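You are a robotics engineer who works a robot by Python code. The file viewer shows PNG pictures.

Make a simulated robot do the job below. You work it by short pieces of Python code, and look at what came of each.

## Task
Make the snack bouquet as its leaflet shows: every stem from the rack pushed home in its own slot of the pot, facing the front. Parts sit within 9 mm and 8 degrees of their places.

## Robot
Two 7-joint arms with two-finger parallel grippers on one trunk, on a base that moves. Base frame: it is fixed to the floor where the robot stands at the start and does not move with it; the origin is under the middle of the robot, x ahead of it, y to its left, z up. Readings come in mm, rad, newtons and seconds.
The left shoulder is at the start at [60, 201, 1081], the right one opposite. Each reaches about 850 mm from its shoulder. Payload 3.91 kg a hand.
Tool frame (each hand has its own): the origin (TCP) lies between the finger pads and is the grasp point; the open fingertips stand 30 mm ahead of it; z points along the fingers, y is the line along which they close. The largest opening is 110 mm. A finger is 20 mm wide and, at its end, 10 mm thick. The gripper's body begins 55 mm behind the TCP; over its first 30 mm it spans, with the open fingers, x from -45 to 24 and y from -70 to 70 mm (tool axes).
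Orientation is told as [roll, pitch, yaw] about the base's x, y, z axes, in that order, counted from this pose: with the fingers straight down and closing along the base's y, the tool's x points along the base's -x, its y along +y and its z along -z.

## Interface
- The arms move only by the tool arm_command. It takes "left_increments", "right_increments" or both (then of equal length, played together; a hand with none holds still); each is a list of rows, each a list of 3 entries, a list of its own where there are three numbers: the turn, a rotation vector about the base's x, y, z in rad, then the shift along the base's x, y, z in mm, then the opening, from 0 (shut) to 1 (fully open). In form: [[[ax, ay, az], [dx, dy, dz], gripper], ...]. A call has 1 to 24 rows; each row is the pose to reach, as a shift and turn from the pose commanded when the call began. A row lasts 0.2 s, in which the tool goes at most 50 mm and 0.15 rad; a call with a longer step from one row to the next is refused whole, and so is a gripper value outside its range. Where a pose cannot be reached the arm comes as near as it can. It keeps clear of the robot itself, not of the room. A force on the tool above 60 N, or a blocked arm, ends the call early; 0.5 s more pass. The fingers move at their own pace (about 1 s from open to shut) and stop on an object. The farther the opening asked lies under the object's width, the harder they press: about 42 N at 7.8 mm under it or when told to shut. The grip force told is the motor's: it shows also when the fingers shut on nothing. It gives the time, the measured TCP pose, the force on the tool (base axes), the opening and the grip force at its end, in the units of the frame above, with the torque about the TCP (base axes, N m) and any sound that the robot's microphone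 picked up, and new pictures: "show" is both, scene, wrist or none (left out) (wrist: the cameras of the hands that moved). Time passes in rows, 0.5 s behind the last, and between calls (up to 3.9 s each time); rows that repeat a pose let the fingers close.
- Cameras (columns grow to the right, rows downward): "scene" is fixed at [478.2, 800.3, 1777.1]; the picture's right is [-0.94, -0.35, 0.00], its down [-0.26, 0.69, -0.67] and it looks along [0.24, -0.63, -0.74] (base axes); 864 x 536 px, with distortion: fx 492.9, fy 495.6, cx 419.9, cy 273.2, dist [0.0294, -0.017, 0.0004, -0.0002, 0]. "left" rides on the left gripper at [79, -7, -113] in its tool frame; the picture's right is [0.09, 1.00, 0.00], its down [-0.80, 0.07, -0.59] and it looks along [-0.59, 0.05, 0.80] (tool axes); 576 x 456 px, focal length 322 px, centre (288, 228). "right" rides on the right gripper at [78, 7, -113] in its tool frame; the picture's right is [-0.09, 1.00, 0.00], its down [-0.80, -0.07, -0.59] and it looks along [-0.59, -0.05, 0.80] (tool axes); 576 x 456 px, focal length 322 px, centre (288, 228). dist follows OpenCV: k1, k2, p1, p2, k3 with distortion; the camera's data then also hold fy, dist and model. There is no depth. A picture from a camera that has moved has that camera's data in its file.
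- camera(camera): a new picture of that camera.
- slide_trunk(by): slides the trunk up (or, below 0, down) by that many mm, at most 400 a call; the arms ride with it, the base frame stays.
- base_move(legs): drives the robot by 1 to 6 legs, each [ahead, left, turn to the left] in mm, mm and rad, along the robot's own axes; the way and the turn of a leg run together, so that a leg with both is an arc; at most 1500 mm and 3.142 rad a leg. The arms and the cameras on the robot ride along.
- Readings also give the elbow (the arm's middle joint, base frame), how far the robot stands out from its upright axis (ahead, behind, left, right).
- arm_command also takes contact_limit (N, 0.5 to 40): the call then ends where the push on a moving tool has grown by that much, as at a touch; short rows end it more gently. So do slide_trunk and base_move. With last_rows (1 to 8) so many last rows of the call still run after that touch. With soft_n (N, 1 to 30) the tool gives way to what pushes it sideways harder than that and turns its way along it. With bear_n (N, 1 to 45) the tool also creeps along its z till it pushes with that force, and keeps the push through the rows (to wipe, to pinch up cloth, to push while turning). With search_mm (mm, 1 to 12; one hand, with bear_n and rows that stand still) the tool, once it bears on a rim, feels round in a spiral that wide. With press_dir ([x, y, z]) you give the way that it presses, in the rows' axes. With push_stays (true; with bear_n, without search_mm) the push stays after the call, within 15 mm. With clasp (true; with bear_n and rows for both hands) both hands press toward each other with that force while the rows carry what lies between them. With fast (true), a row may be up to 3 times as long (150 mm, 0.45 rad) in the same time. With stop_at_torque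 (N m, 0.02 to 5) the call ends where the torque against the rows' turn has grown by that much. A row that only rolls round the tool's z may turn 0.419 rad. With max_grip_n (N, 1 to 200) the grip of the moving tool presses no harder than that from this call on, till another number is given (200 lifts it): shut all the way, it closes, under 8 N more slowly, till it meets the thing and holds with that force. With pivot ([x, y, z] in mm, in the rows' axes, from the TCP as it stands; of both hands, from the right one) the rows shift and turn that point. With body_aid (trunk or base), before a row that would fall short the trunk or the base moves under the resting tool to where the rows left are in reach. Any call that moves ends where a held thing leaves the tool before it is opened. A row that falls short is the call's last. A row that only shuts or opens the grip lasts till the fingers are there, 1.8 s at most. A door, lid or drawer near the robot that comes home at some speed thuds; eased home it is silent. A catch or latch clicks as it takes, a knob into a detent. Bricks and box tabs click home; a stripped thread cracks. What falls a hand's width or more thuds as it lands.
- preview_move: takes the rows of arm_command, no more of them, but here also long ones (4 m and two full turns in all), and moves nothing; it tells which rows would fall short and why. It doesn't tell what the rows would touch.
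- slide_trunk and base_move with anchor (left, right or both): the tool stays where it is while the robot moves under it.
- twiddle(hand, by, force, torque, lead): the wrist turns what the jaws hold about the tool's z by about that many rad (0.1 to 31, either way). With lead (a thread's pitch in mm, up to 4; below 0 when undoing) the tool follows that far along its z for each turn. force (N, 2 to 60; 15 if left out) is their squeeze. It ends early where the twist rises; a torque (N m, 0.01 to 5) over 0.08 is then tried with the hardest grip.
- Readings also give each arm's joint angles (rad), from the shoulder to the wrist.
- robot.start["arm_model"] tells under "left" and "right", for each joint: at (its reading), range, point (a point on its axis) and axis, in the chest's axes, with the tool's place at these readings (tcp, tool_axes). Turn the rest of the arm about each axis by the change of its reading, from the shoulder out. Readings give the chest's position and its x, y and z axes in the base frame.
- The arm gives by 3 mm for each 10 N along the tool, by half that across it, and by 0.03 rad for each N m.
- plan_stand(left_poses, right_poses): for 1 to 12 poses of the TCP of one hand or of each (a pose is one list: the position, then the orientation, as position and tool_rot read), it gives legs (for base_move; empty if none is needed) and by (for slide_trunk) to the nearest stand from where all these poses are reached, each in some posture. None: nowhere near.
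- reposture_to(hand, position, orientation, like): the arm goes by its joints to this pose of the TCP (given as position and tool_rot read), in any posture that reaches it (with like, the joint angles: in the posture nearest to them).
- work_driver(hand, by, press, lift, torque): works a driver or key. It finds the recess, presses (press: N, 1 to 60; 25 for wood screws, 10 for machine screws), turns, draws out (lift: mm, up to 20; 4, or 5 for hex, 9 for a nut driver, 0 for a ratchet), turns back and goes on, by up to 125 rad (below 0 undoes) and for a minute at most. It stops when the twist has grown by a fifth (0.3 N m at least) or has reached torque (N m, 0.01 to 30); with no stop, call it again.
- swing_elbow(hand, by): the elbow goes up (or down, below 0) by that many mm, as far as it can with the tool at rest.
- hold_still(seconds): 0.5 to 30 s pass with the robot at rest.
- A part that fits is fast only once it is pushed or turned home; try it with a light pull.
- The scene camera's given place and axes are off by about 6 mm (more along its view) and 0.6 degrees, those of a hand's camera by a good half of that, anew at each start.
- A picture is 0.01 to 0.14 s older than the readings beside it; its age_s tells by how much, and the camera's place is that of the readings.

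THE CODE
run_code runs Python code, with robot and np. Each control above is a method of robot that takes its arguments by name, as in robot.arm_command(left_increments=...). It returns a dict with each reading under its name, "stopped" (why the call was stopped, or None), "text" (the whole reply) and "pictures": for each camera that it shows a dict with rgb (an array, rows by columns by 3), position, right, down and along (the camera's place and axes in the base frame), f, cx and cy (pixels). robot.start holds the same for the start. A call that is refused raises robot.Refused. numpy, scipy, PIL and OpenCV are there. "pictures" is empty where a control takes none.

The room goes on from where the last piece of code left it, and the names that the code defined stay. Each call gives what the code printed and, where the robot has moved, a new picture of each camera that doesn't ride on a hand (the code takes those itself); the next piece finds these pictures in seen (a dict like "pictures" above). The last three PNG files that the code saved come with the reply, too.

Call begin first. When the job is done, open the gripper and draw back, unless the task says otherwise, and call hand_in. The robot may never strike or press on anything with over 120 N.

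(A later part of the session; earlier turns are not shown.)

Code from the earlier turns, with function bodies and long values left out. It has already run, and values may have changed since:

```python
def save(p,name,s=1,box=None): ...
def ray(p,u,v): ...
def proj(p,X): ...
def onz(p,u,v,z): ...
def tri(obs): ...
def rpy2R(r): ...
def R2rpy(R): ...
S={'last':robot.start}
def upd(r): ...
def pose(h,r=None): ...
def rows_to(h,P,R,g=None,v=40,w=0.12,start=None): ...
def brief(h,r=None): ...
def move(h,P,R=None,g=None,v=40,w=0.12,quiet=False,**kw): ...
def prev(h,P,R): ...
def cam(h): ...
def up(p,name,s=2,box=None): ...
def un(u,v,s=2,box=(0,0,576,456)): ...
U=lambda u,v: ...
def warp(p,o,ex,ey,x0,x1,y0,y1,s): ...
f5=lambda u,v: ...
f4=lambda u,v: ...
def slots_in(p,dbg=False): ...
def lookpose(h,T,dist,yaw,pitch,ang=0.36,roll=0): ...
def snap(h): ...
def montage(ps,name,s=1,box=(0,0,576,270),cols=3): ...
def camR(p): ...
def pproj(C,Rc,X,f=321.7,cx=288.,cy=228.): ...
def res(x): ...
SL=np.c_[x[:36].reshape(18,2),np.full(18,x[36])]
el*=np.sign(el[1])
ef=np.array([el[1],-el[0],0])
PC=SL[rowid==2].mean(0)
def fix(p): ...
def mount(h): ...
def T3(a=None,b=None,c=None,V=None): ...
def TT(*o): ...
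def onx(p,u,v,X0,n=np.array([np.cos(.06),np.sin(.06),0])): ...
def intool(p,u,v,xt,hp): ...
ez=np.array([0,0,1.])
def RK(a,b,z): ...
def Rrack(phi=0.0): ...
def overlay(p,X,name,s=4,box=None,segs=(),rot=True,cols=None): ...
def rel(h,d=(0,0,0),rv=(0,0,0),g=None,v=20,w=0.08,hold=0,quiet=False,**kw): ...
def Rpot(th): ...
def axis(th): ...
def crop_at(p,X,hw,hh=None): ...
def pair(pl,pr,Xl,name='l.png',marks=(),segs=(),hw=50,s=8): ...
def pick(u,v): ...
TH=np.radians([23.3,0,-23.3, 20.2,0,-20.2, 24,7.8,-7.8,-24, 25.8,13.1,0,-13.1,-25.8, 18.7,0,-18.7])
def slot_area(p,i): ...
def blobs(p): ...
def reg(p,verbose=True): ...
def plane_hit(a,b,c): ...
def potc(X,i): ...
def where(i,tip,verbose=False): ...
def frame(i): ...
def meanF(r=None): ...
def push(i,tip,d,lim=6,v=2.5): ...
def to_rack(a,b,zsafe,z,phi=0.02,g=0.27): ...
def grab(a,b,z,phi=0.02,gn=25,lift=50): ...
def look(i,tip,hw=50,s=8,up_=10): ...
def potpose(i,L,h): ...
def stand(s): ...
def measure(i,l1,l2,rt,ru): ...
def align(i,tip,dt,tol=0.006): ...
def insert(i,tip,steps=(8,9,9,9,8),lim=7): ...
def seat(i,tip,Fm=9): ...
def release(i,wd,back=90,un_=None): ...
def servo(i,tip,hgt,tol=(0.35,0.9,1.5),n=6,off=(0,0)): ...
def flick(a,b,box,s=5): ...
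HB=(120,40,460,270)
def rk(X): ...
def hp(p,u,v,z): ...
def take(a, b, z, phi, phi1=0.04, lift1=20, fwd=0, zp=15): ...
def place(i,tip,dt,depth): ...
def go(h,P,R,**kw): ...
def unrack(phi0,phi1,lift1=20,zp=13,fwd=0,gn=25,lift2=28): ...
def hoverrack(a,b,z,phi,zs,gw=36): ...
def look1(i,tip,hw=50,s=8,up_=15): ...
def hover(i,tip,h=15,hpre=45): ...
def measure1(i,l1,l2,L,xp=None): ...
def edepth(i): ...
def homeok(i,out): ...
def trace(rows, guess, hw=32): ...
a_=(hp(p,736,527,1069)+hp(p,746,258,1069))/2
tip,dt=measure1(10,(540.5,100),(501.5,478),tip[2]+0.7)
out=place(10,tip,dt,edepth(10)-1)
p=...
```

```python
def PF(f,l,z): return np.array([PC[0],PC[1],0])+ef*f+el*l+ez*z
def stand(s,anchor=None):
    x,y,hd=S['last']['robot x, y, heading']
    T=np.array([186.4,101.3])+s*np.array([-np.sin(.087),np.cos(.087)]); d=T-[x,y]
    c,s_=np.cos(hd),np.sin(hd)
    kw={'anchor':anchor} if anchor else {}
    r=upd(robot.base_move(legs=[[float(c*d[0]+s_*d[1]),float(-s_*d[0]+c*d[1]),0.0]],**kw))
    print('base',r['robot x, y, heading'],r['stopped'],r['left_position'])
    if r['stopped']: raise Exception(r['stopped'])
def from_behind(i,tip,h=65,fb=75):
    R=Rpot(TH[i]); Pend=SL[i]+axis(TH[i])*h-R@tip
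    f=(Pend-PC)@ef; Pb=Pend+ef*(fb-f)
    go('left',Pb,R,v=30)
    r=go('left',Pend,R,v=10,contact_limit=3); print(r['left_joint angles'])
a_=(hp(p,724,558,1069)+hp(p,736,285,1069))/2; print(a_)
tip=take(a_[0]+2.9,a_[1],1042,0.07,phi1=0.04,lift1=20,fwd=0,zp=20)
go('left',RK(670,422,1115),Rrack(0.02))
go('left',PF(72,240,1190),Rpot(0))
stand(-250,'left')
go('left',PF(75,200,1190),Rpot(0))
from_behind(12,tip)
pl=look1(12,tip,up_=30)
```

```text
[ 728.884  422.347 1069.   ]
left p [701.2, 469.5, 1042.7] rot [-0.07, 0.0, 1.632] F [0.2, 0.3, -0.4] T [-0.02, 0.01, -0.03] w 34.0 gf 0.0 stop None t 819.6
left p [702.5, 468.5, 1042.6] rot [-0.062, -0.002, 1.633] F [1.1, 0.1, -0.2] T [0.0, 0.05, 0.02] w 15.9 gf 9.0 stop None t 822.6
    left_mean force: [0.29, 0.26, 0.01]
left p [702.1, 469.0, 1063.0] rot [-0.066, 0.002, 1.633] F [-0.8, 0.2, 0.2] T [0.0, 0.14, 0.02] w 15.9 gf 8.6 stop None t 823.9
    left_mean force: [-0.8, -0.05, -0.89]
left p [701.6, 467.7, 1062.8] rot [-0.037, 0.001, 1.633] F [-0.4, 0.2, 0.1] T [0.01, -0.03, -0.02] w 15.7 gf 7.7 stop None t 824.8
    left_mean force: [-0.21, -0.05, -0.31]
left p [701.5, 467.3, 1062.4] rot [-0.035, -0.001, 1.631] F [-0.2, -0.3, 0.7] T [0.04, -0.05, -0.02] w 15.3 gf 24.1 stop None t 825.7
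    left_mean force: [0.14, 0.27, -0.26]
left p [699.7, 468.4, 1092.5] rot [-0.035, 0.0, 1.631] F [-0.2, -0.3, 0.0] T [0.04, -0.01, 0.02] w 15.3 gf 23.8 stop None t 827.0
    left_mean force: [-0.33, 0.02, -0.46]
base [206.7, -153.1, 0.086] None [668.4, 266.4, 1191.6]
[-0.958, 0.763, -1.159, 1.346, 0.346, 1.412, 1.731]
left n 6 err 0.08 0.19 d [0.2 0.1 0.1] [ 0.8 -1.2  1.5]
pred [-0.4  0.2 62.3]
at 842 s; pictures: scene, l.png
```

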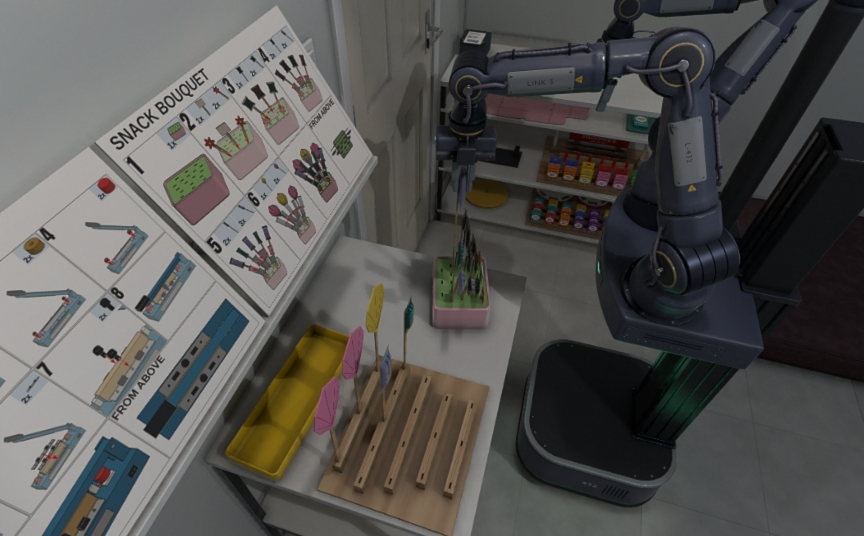

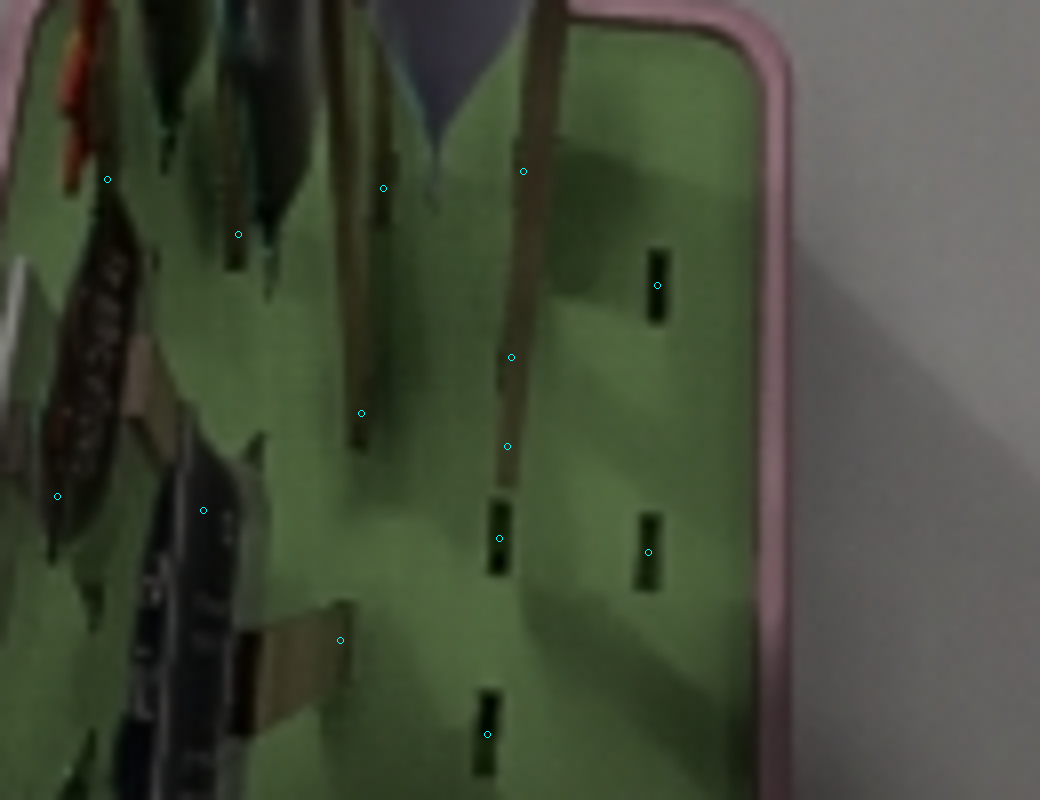

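```python
trace([80,110,300,420,450],[(543,80),(505.5,489)])
tip,dt=measure1(12,(543,80),(505.5,489),tip[2]+0.7)
out=place(12,tip,dt,edepth(12))
pl=look1(12,tip,up_=150,hw=80,s=5)
if homeok(12,out):
    release(12,23,back=95)
    go('left',RK(690,150,1180),Rrack(0.05))
    p=hoverrack(724,230,1105,0.08,1170,gw=34)
    overlay(p,[RK(729,230+s_*16,1056.5) for s_ in (-1,1)]+[RK(746.5,230,818)],'l2.png',4,HB); print(S['last']['left_joint angles'])
```

```text
[[543.77 541.01 521.48 511.66 507.42]
 [ 80.   110.   300.   420.   450.  ]
 [  0.15   0.15   0.13   0.11   0.09]] end 502 u [543.7 502.7] contrast 0.254
tip tool [  2.41  -7.11 257.3 ] top [ 0.6  -6.45 20.  ] dir tool [-0.008  0.003 -1.   ] rel slot [-0.2 -2.2 61.6]
  turn [ 0.69  0.26 -0.02]
  turn [-0.43 -0.34  0.07]
  err [-0.35 -1.57 53.61]
  err [-0.2   0.73  0.44]
  err [-0.09  0.67  6.37]
  err [-0.28  0.28 -0.8 ]
  pos [-0.3 -0.5 -5.5] F(back,left,up) [ 0.  -0.1 -0. ] T [-0.01  0.05  0.02] w 15.3 None []
  pos [ -0.6  -0.6 -14.1] F(back,left,up) [-0.2  0.4  0.2] T [ 0.01  0.01 -0.01] w 15.3 None []
  pos [ -0.   -0.5 -23.4] F(back,left,up) [-0.2  0.2 -0.2] T [0.08 0.04 0.03] w 15.3 None []
  pos [ -0.1  -0.4 -31.9] F(back,left,up) [ 0.1  0.3 -0.1] T [-0.02  0.01 -0.01] w 15.3 None []
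  pos [ -0.4  -0.8 -40.4] F(back,left,up) [ 0.2 -0.1 -0.5] T [0.01 0.02 0.02] w 15.3 None []
  pos [ -0.6  -0.5 -43.5] F(back,left,up) [-0.3  0.2  0.2] T [ 0.04 -0.06 -0.01] w 15.3 None []
  pos [ -0.5  -0.4 -45.9] F(back,left,up) [ 0.2 -0.1  2.7] T [-0.02 -0.    0.02] w 15.3 None []
  pos [ -0.6  -0.5 -45.9] F(back,left,up) [-0.4 -0.1  8.5] T [ 0.06  0.03 -0.01] w 15.3 None []
  pos [ -0.4  -0.5 -45.7] F(back,left,up) [-0.3 -0.2 18.1] T [0.09 0.09 0.  ] w 15.3 None []
left n 5 err 0.13 0.43 d [-0.4 -0.3 -0. ] [-0.2  1.7 -0.1]
pred [ -0.3  -0.6 -45.7]
left p [701.3, 26.5, 1069.3] rot [0.011, -0.017, 1.931] F [-0.2, 0.2, 0.1] T [-0.01, 0.01, 0.01] w 23.0 gf 0.1 stop None t 862.4
    left_mean force: [-0.07, 0.08, -0.05]
left p [701.0, 26.3, 1162.3] rot [0.011, -0.019, 1.931] F [0.2, 0.2, 0.7] T [0.01, 0.02, 0.01] w 23.0 gf 0.1 stop None t 865.5
[-0.34, 0.705, -1.031, 1.288, 0.351, 1.197, 0.955]
at 872 s; pictures: scene, c.png, l.png, l2.png
```

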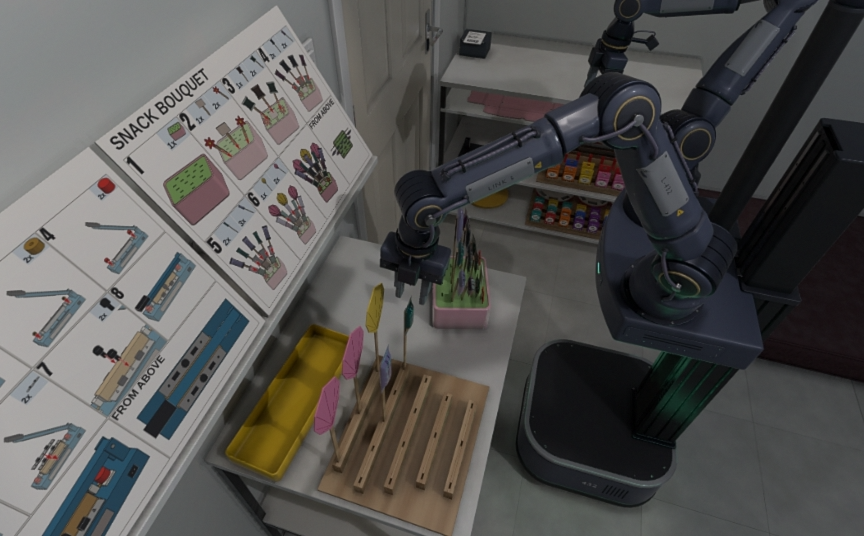

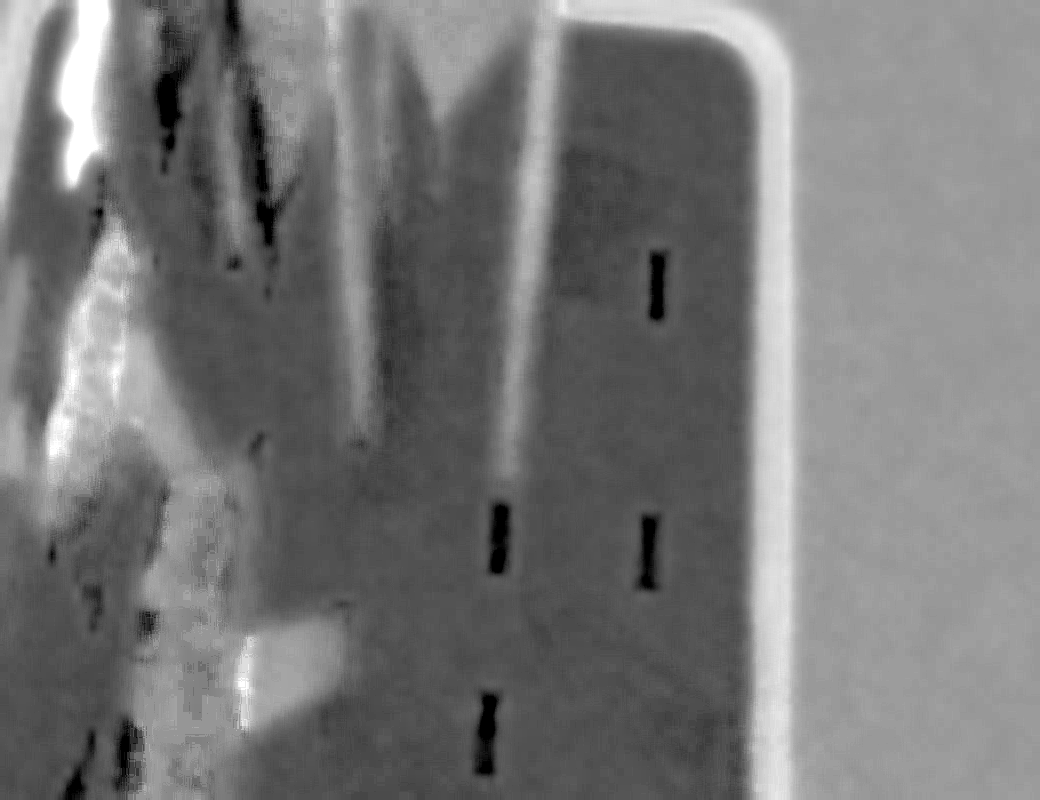

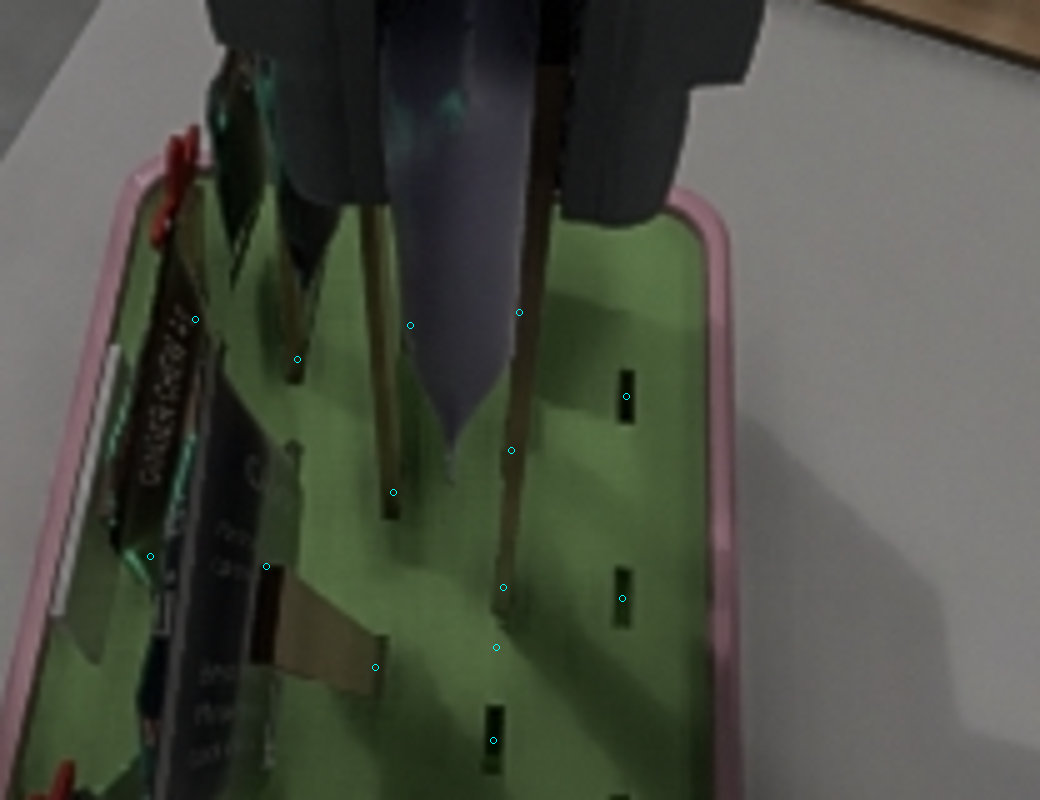

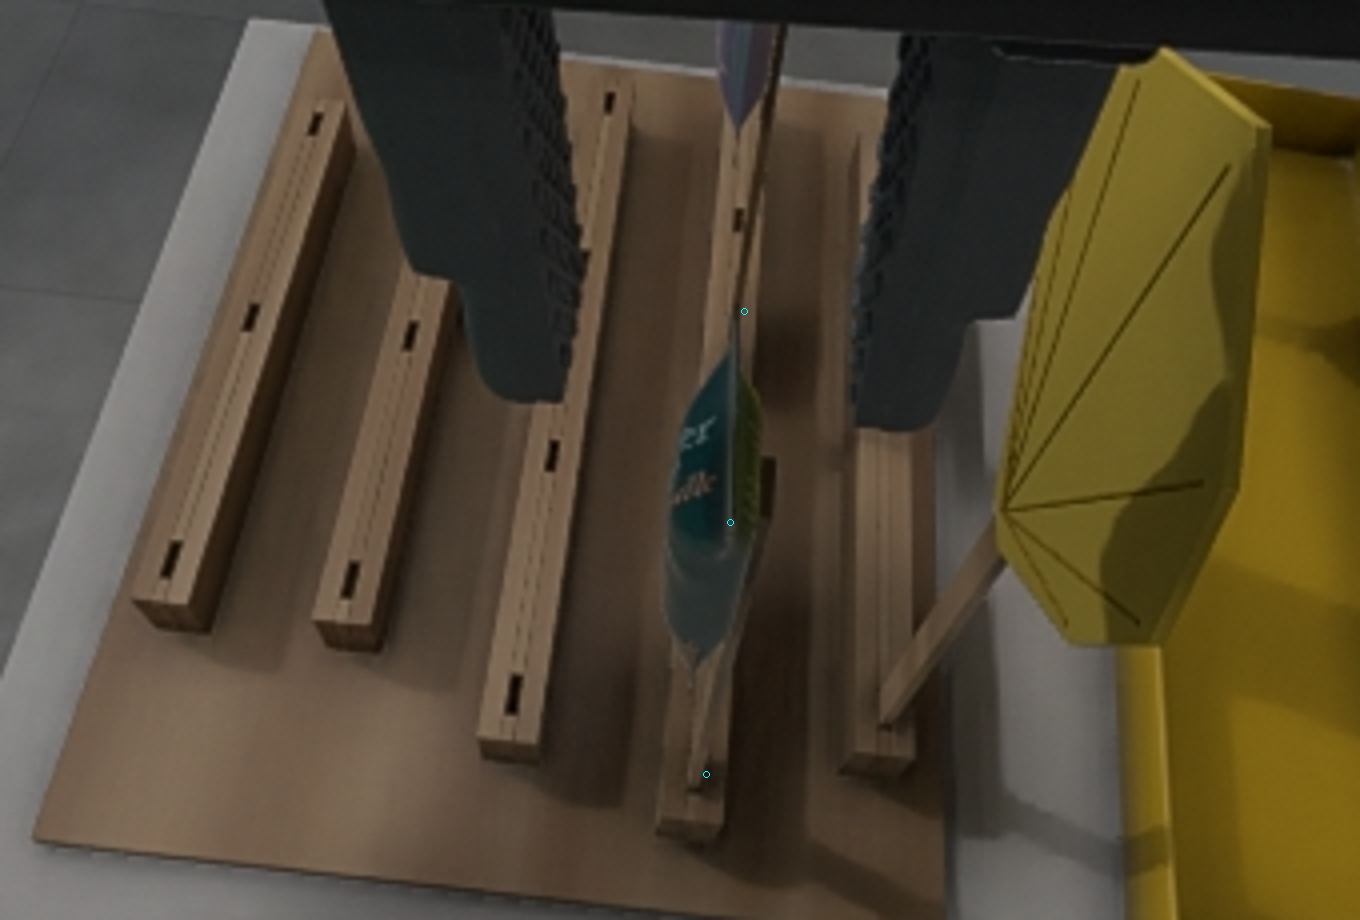

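```python
a_=(hp(p,729,520,1056.5)+hp(p,737,310,1056.5))/2; print(a_)
tip=take(a_[0]+2.7,a_[1],1038,0.07,phi1=0.04,lift1=20,fwd=0,zp=20)
go('left',RK(700,230,1120),Rrack(0.02))
go('left',PF(78,215,1190),Rpot(0))
go('left',PF(78,60,1190),Rpot(0))
stand(-440,'left')
go('left',PF(78,0,1190),Rpot(0))
from_behind(13,tip)
pl=look1(13,tip,up_=30)
```

```text
[ 728.378  230.196 1056.5  ]
left p [713.9, 275.9, 1039.5] rot [-0.069, 0.004, 1.634] F [0.7, 0.0, -0.1] T [-0.02, 0.04, 0.0] w 34.1 gf 0.1 stop None t 875.1
left p [713.2, 275.3, 1039.8] rot [-0.068, 0.001, 1.633] F [-0.2, -0.2, 2.1] T [-0.01, 0.07, -0.01] w 15.7 gf 9.2 stop None t 878.1
    left_mean force: [0.11, -0.01, 0.83]
left p [713.5, 276.0, 1058.0] rot [-0.067, 0.001, 1.634] F [0.0, -0.6, -0.4] T [-0.02, 0.16, 0.02] w 15.6 gf 8.0 stop None t 879.4
    left_mean force: [-0.62, 0.13, -0.02]
left p [713.9, 275.2, 1060.3] rot [-0.045, 0.006, 1.635] F [1.1, 0.5, -0.6] T [0.0, -0.05, -0.02] w 15.6 gf 8.0 stop None t 880.3
    left_mean force: [-0.03, -0.21, -0.03]
left p [714.1, 274.9, 1060.2] rot [-0.045, 0.006, 1.635] F [0.1, 0.6, 0.2] T [-0.01, -0.05, -0.02] w 15.0 gf 22.2 stop None t 881.4
    left_mean force: [0.06, 0.05, -0.14]
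left p [712.0, 275.3, 1088.7] rot [-0.044, 0.006, 1.634] F [0.1, -1.0, -0.1] T [0.0, -0.01, 0.0] w 15.0 gf 23.1 stop None t 882.7
    left_mean force: [-0.33, -0.02, 0.34]
base [225.9, -334.8, 0.089] None [734.2, 108.7, 1192.9]
[-0.805, 0.864, -1.22, 1.218, 0.232, 1.464, 1.614]
left n 5 err 0.1 0.28 d [ 0.5 -0.5  0.1] [-1.8 -1.8 -2.8]
pred [-0.3  0.3 65.6]
at 895 s; pictures: scene, l.png
```

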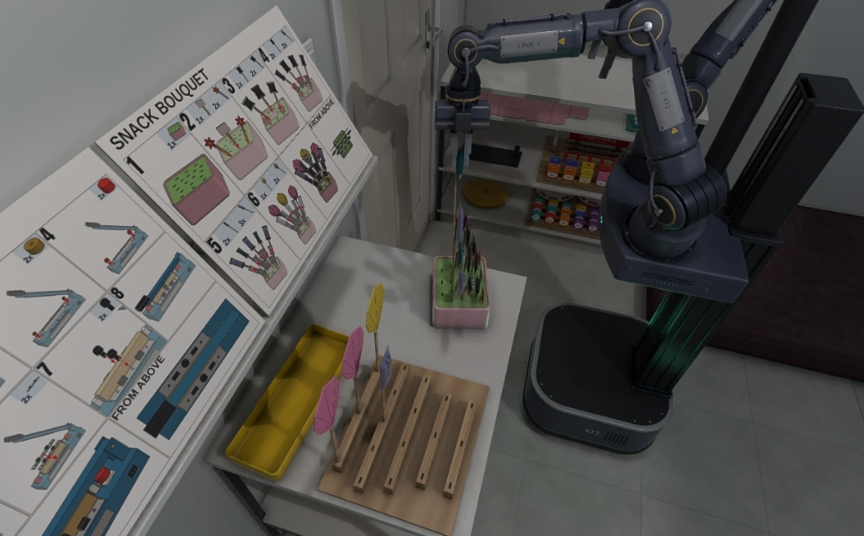

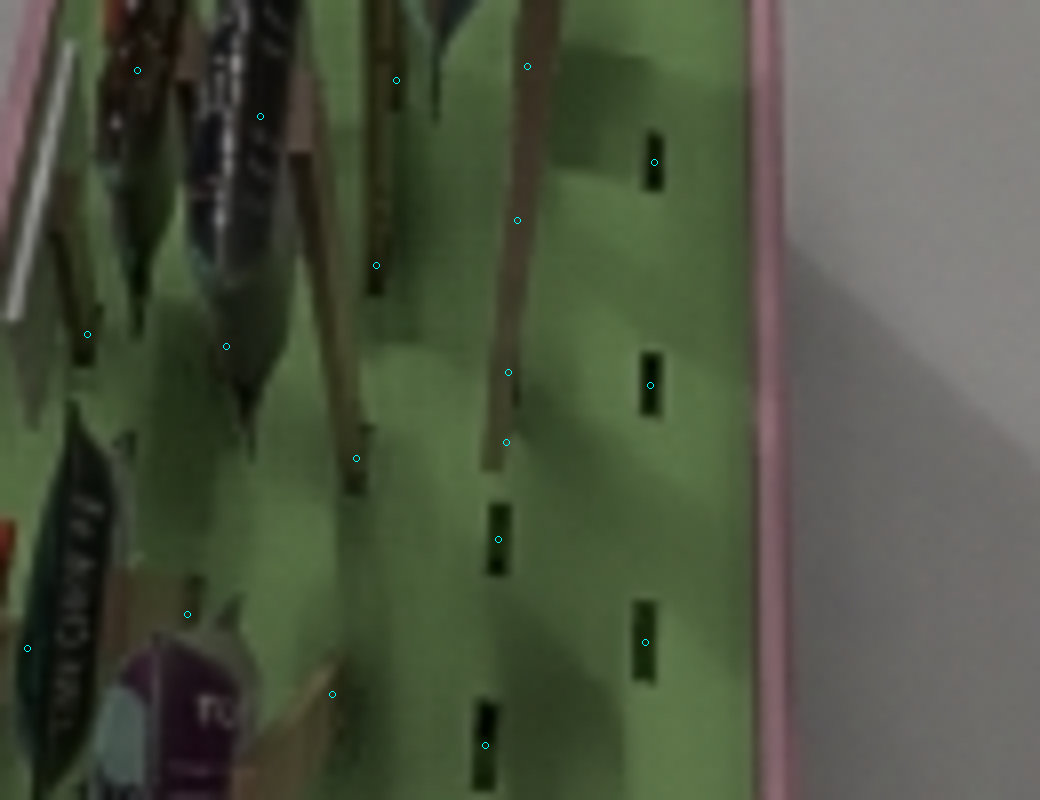

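```python
tip,dt=measure1(13,(532,100),(492,471),tip[2]+0.7)
out=place(13,tip,dt,edepth(13))
pl=look1(13,tip,up_=150,hw=80,s=5)
if homeok(13,out):
    release(13,23,back=95)
    go('left',PF(20,60,1200),Rpot(0))
    stand(-200,'left')
    go('left',RK(690,220,1190),Rrack(0.05))
    p=hoverrack(723,358,1115,0.08,1180,gw=34)
    overlay(p,[RK(729,358+s_*20.5,1069) for s_ in (-1,1)]+[RK(746.5,358,818)],'l2.png',4,HB); print(S['last']['left_joint angles'])
```

```text
tip tool [  0.95  -5.13 254.5 ] top [ 0.24 -6.36 20.  ] dir tool [-0.003 -0.005 -1.   ] rel slot [-2.  -0.6 64.9]
  turn [ 0.5  -0.19  0.06]
  err [-1.93 -0.77 56.02]
  err [-0.92  0.33  0.03]
  err [-0.8   0.3   6.18]
  err [-1.14  0.33  1.62]
  err [-0.22  0.16 -0.49]
  pos [ 0.1  0.2 -5.8] F(back,left,up) [ 0.1 -0.2 -0.1] T [-0.02  0.02  0.01] w 15.0 None []
  pos [ -0.4  -0.3 -15.6] F(back,left,up) [ 0.4  0.6 -0.2] T [ 0.02 -0.01  0.  ] w 15.0 None []
  pos [ -0.8   0.6 -24.7] F(back,left,up) [-0.2 -0.8 -0.4] T [-0.14 -0.04  0.02] w 15.0 None []
  pos [ -0.6   1.6 -35.3] F(back,left,up) [-0.1  0.1 -0.5] T [ 0.01  0.02 -0.01] w 15.0 None []
  pos [ -0.5   1.7 -45. ] F(back,left,up) [ 0.2 -0.7 -0.2] T [-0.13  0.01  0.01] w 15.0 None []
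  pos [ -1.    1.8 -47.7] F(back,left,up) [ 0.1 -0.1 -0.2] T [-0.01 -0.06  0.  ] w 15.0 None []
  pos [ -0.4   1.5 -49.3] F(back,left,up) [-0.4  0.3  6.2] T [0.08 0.05 0.03] w 15.0 None []
  pos [ -0.2   1.2 -48.8] F(back,left,up) [-0.1  0.5 10.5] T [ 0.12  0.08 -0.01] w 14.9 None []
left n 4 err 0.05 0.14 d [-0.1 -0.8 -0.2] [-2.7  0.7 -1.1]
pred [ -0.2   1.1 -48.8]
left p [725.4, -39.8, 1058.0] rot [0.004, -0.238, 1.93] F [0.3, 0.5, 0.8] T [0.0, 0.0, -0.03] w 22.8 gf 0.1 stop None t 915.6
    left_mean force: [0.23, -0.06, 0.08]
left p [731.5, -58.1, 1149.5] rot [0.006, -0.231, 1.931] F [-0.6, 0.0, -0.1] T [0.0, 0.02, -0.03] w 22.8 gf 0.1 stop None t 918.7
base [205.1, -98.7, 0.086] None [681.3, 82.4, 1198.5]
[-0.126, 0.717, -0.97, 1.096, 0.354, 1.297, 0.859]
at 933 s; pictures: scene, l.png, l2.png
```

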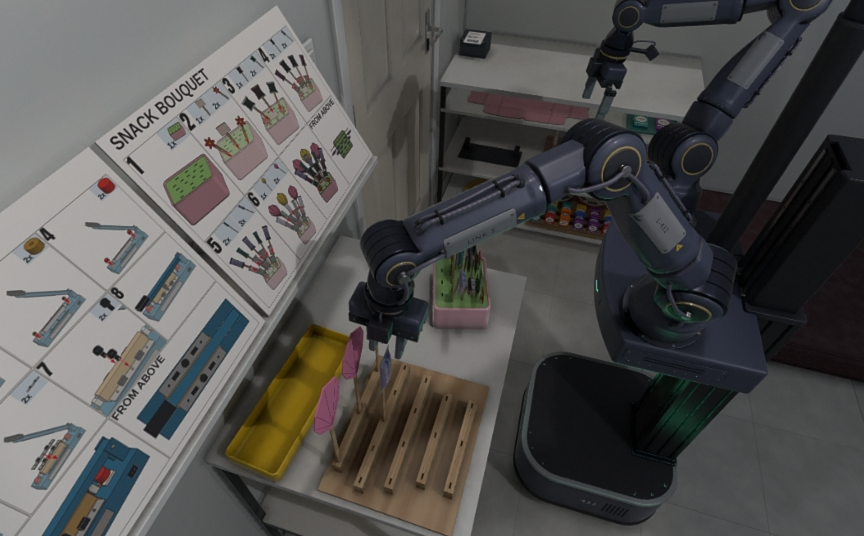

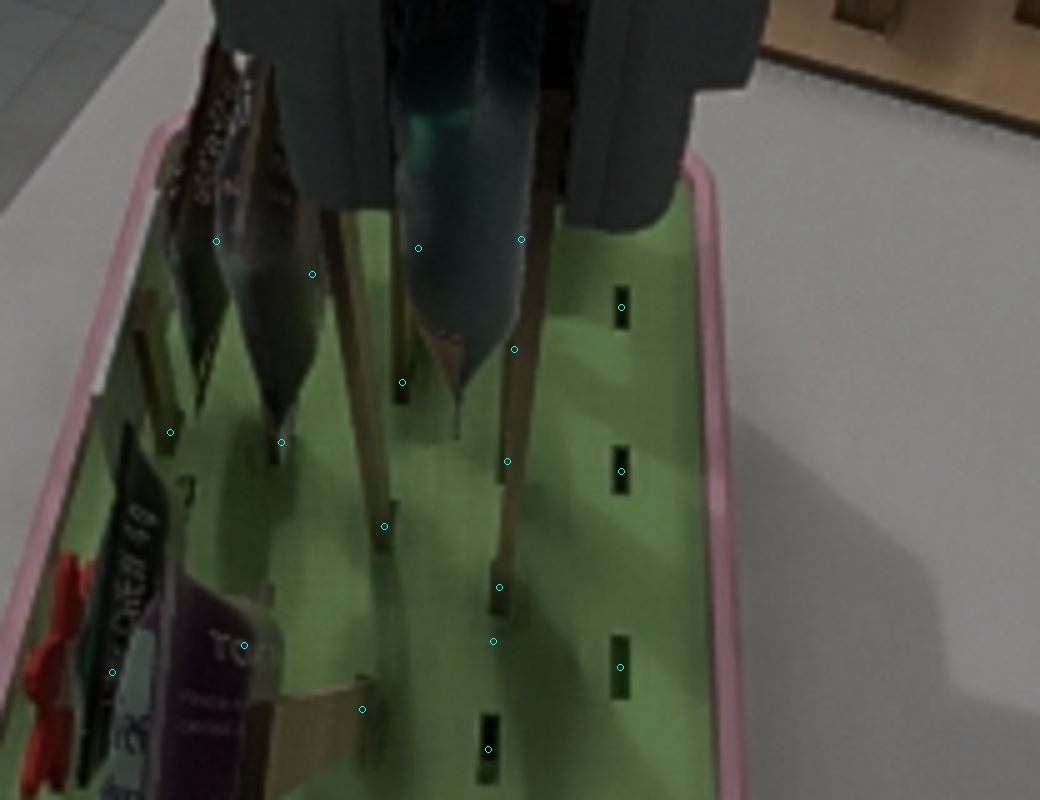

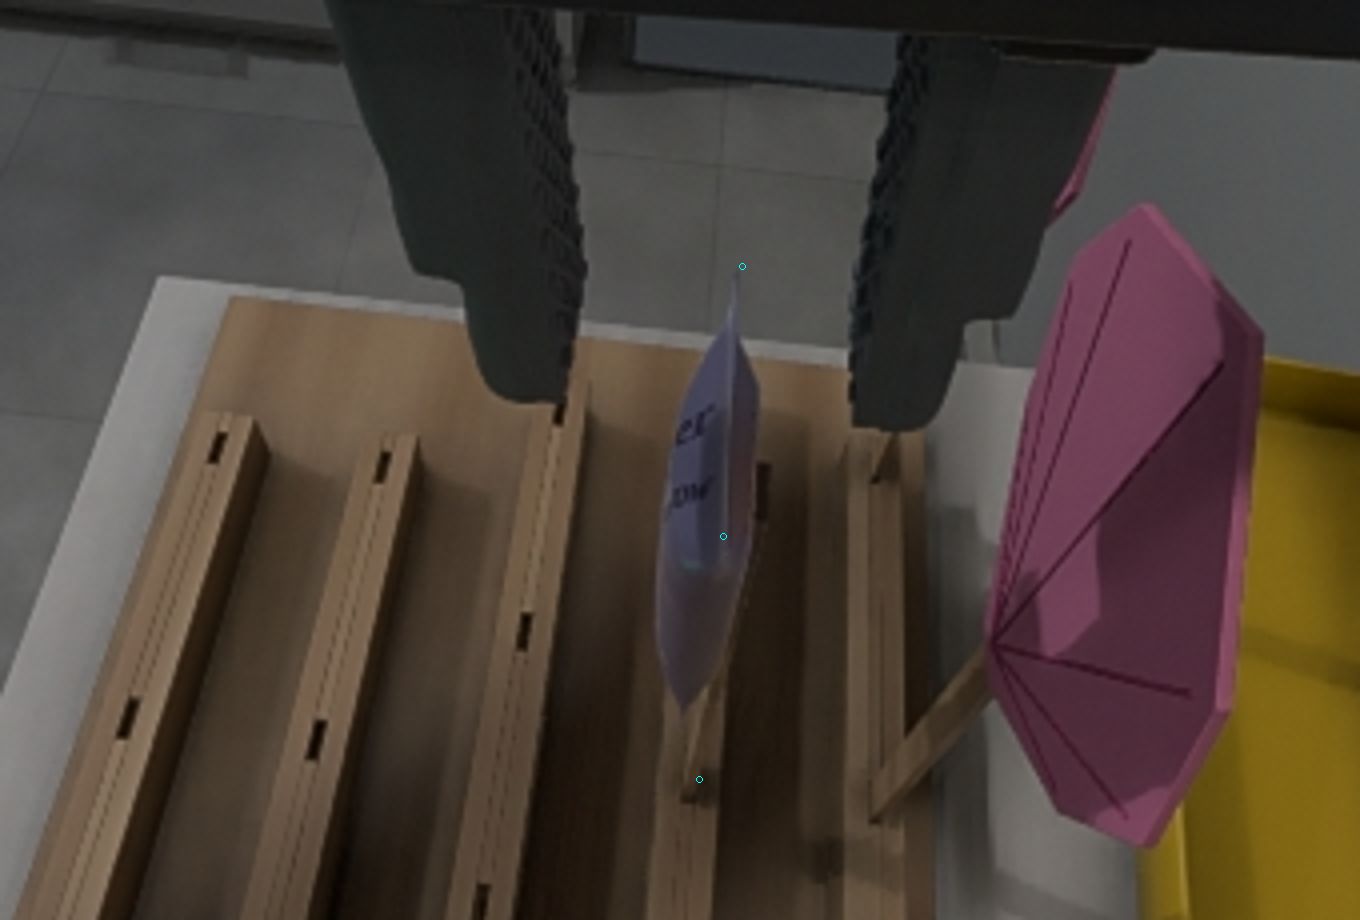

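```python
a_=(hp(p,724,540,1069)+hp(p,737,270,1069))/2; print(a_)
tip=take(a_[0]+2.9,a_[1],1042,0.07,phi1=0.04,lift1=20,fwd=0,zp=20)
go('left',RK(680,358,1115),Rrack(0.02))
go('left',PF(78,230,1190),Rpot(0))
go('left',PF(70,60,1190),Rpot(0))
stand(-480,'left')
go('left',PF(65,-60,1190),Rpot(0))
from_behind(14,tip,h=60,fb=55)
pl=look1(14,tip,up_=30)
```

```text
[ 728.678  357.484 1069.   ]
left p [706.2, 403.4, 1041.9] rot [-0.072, 0.003, 1.631] F [0.0, 0.8, 0.6] T [-0.02, 0.01, 0.01] w 34.0 gf 0.1 stop None t 936.1
left p [705.4, 403.2, 1043.2] rot [-0.063, -0.004, 1.632] F [0.9, -0.4, -1.0] T [-0.02, 0.06, 0.01] w 15.6 gf 9.5 stop None t 939.2
    left_mean force: [0.17, -0.03, 0.09]
left p [703.7, 401.8, 1062.6] rot [-0.06, -0.003, 1.631] F [-0.5, 0.1, -0.1] T [0.0, 0.13, -0.02] w 15.7 gf 10.2 stop None t 940.5
    left_mean force: [-0.54, 0.11, -0.41]
left p [703.9, 404.1, 1065.1] rot [-0.041, -0.002, 1.633] F [-0.6, 0.2, 0.2] T [0.02, 0.04, 0.02] w 15.6 gf 8.8 stop None t 941.4
    left_mean force: [0.41, -0.22, 0.19]
left p [704.1, 403.8, 1065.4] rot [-0.041, -0.002, 1.633] F [0.8, 0.0, -0.1] T [0.03, -0.04, -0.01] w 15.3 gf 23.7 stop None t 942.3
    left_mean force: [0.31, -0.15, -0.24]
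left p [703.8, 402.1, 1092.3] rot [-0.041, -0.002, 1.633] F [-0.1, 0.0, -1.1] T [0.02, -0.01, -0.02] w 15.3 gf 24.4 stop None t 943.6
    left_mean force: [-0.24, 0.02, -0.14]
base [230.2, -376.1, 0.097] None [725.4, 107.2, 1190.2]
[-0.806, 1.089, -1.19, 1.044, 0.18, 1.56, 1.763]
left n 3 err 0.03 0.06 d [ 0.2 -0.1 -0.2] [-1.4 -1.  -0.1]
pred [-2.8 -1.  60. ]
at 960 s; pictures: scene, l.png
```

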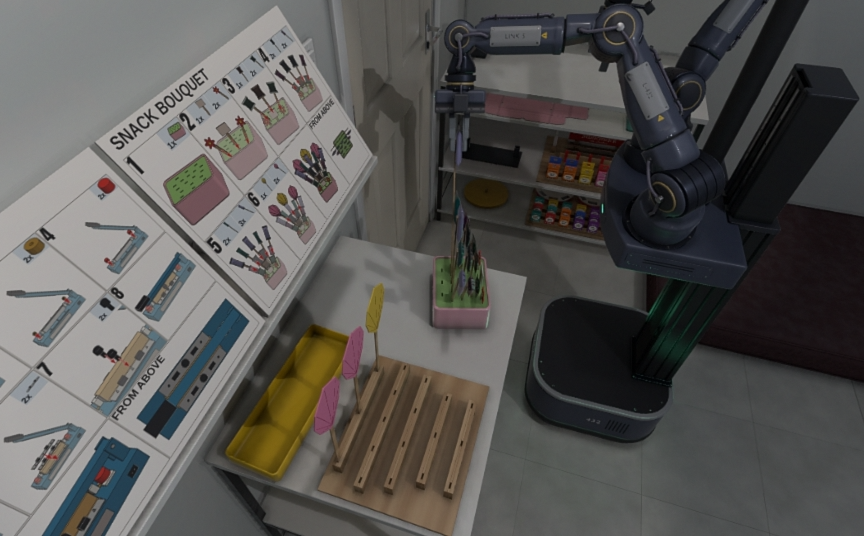

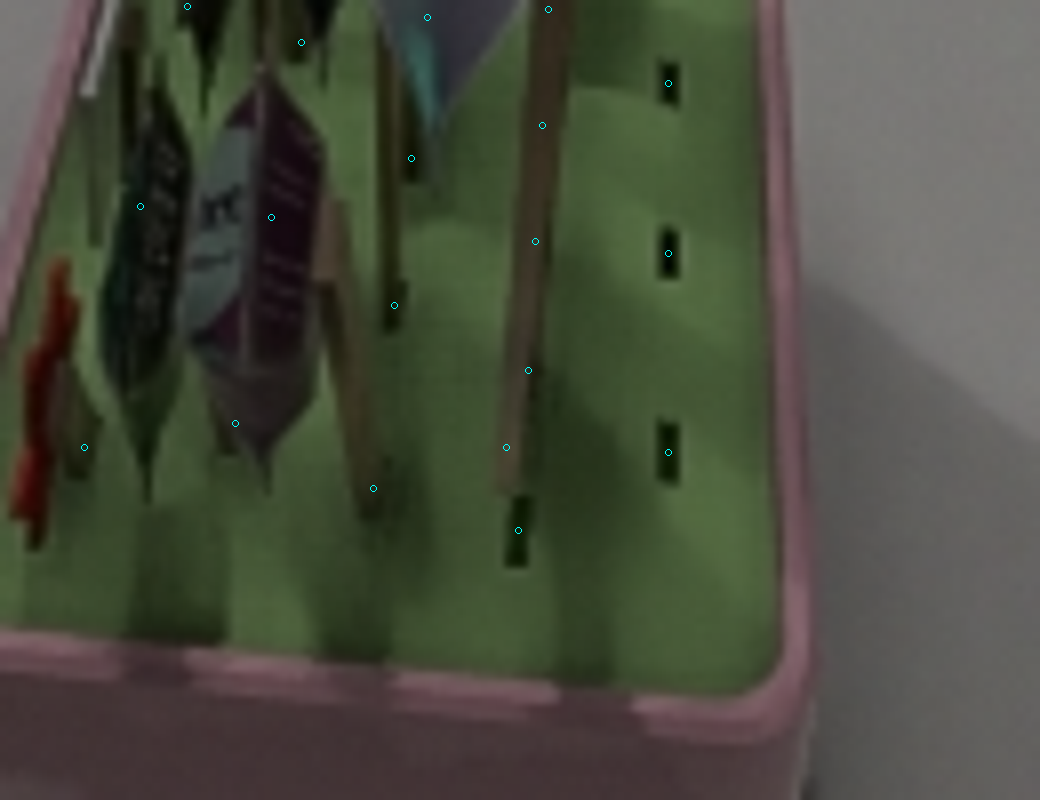

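```python
trace([60,100,420,450],[(546,100),(507,492)])
tip,dt=measure1(14,(546,100),(507,492),tip[2]+0.7)
out=place(14,tip,dt,edepth(14))
pl=look1(14,tip,up_=150,hw=80,s=5)
if homeok(14,out):
    release(14,23,back=95)
    go('left',PF(20,-60,1200),Rpot(0))
    go('left',PF(0,80,1200),Rpot(0))
    stand(-200,'left')
    go('left',RK(680,250,1200),Rrack(0.04))
    stand(50,'left')
    go('left',RK(740,464.5,1155),Rrack(0.04),g=30/110)
    go('left',RK(786,464.5,1150),Rrack(0.04),v=8,contact_limit=3)
    p=fix(snap('left'))
    overlay(p,[RK(789,464.5,1102),RK(789.5,464.5-45.5,1047),RK(789.5,464.5+45.5,1047),RK(799,464.5,818)],'l2.png',4,HB); print(S['last']['left_joint angles'])
```

```text
[[549.39 545.61 513.42 510.48]
 [ 60.   100.   420.   450.  ]
 [  0.18   0.17   0.14   0.15]] end 489 u [545.5 506.6] contrast 0.142
tip tool [  2.64  -7.34 257.9 ] top [ 0.66 -6.95 20.  ] dir tool [-0.008  0.002 -1.   ] rel slot [-2.4 -3.7 59.3]
  turn [ 0.59 -0.17 -0.15]
  turn [ 0.05 -0.06 -0.33]
  err [-2.69 -2.84 49.74]
  err [ 1.11  0.19 -1.01]
  err [1.02 0.32 4.96]
  err [-0.11  0.12  0.42]
  pos [-0.9  0.3 -3.3] F(back,left,up) [-0.  -0.3  0. ] T [-0.    0.   -0.05] w 15.3 None []
  pos [ -0.6   0.6 -15.1] F(back,left,up) [-0.1 -0.2  0.1] T [ 0.03 -0.07  0.02] w 15.3 None []
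  pos [ -0.6   0.2 -24.3] F(back,left,up) [ 0.2 -0.5  0.1] T [-0.02 -0.08  0.01] w 15.3 None []
  pos [ -0.7  -0.5 -32.6] F(back,left,up) [ 0.2 -0.3 -0.7] T [-0.02 -0.07  0.01] w 15.3 None []
  pos [ -0.8   0.5 -42.5] F(back,left,up) [ 0.1  0.1 -0.3] T [-0.03 -0.08  0.01] w 15.3 None []
  pos [ -0.9  -0.2 -51.4] F(back,left,up) [-0.1 -0.  -0.5] T [-0.03 -0.02  0.02] w 15.3 None []
  pos [ -0.7  -0.  -53.8] F(back,left,up) [ 0.1  0.2 -0.5] T [-0.04 -0.09  0.02] w 15.3 None []
  pos [ -0.6   0.6 -57.8] F(back,left,up) [ 0.7  0.1 -0.4] T [ 0.01 -0.14  0.02] w 15.3 None []
  pos [ -0.7   0.5 -59. ] F(back,left,up) [0.2 0.1 4. ] T [-0.02 -0.1   0.02] w 15.3 None []
  pos [ -0.6   0.1 -58.4] F(back,left,up) [-0.5  0.7 10.9] T [0.12 0.02 0.05] w 15.3 None []
left n 3 err 0.07 0.17 d [ 0.4 -0.6 -0.3] [-1.4 -1.  -1.3]
pred [ -0.5   0.1 -58.5]
left p [746.0, -106.6, 1037.1] rot [0.003, -0.462, 1.935] F [-1.2, 0.3, 0.7] T [0.02, 0.0, 0.02] w 23.5 gf 0.1 stop None t 984.6
    left_mean force: [0.08, 0.13, 0.13]
left p [762.7, -145.3, 1120.7] rot [0.001, -0.462, 1.935] F [0.2, 1.0, -0.3] T [0.0, 0.04, 0.0] w 23.5 gf 0.1 stop None t 987.7
base [203.2, -103.3, 0.099] None [656.1, 92.6, 1200.4]
base [185.8, 159.2, 0.101] None [660.9, 298.7, 1197.5]
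[-0.347, 0.853, -0.93, 0.906, 0.335, 1.47, 1.197]
at 1009 s; pictures: scene, c.png, l.png, l2.png
```

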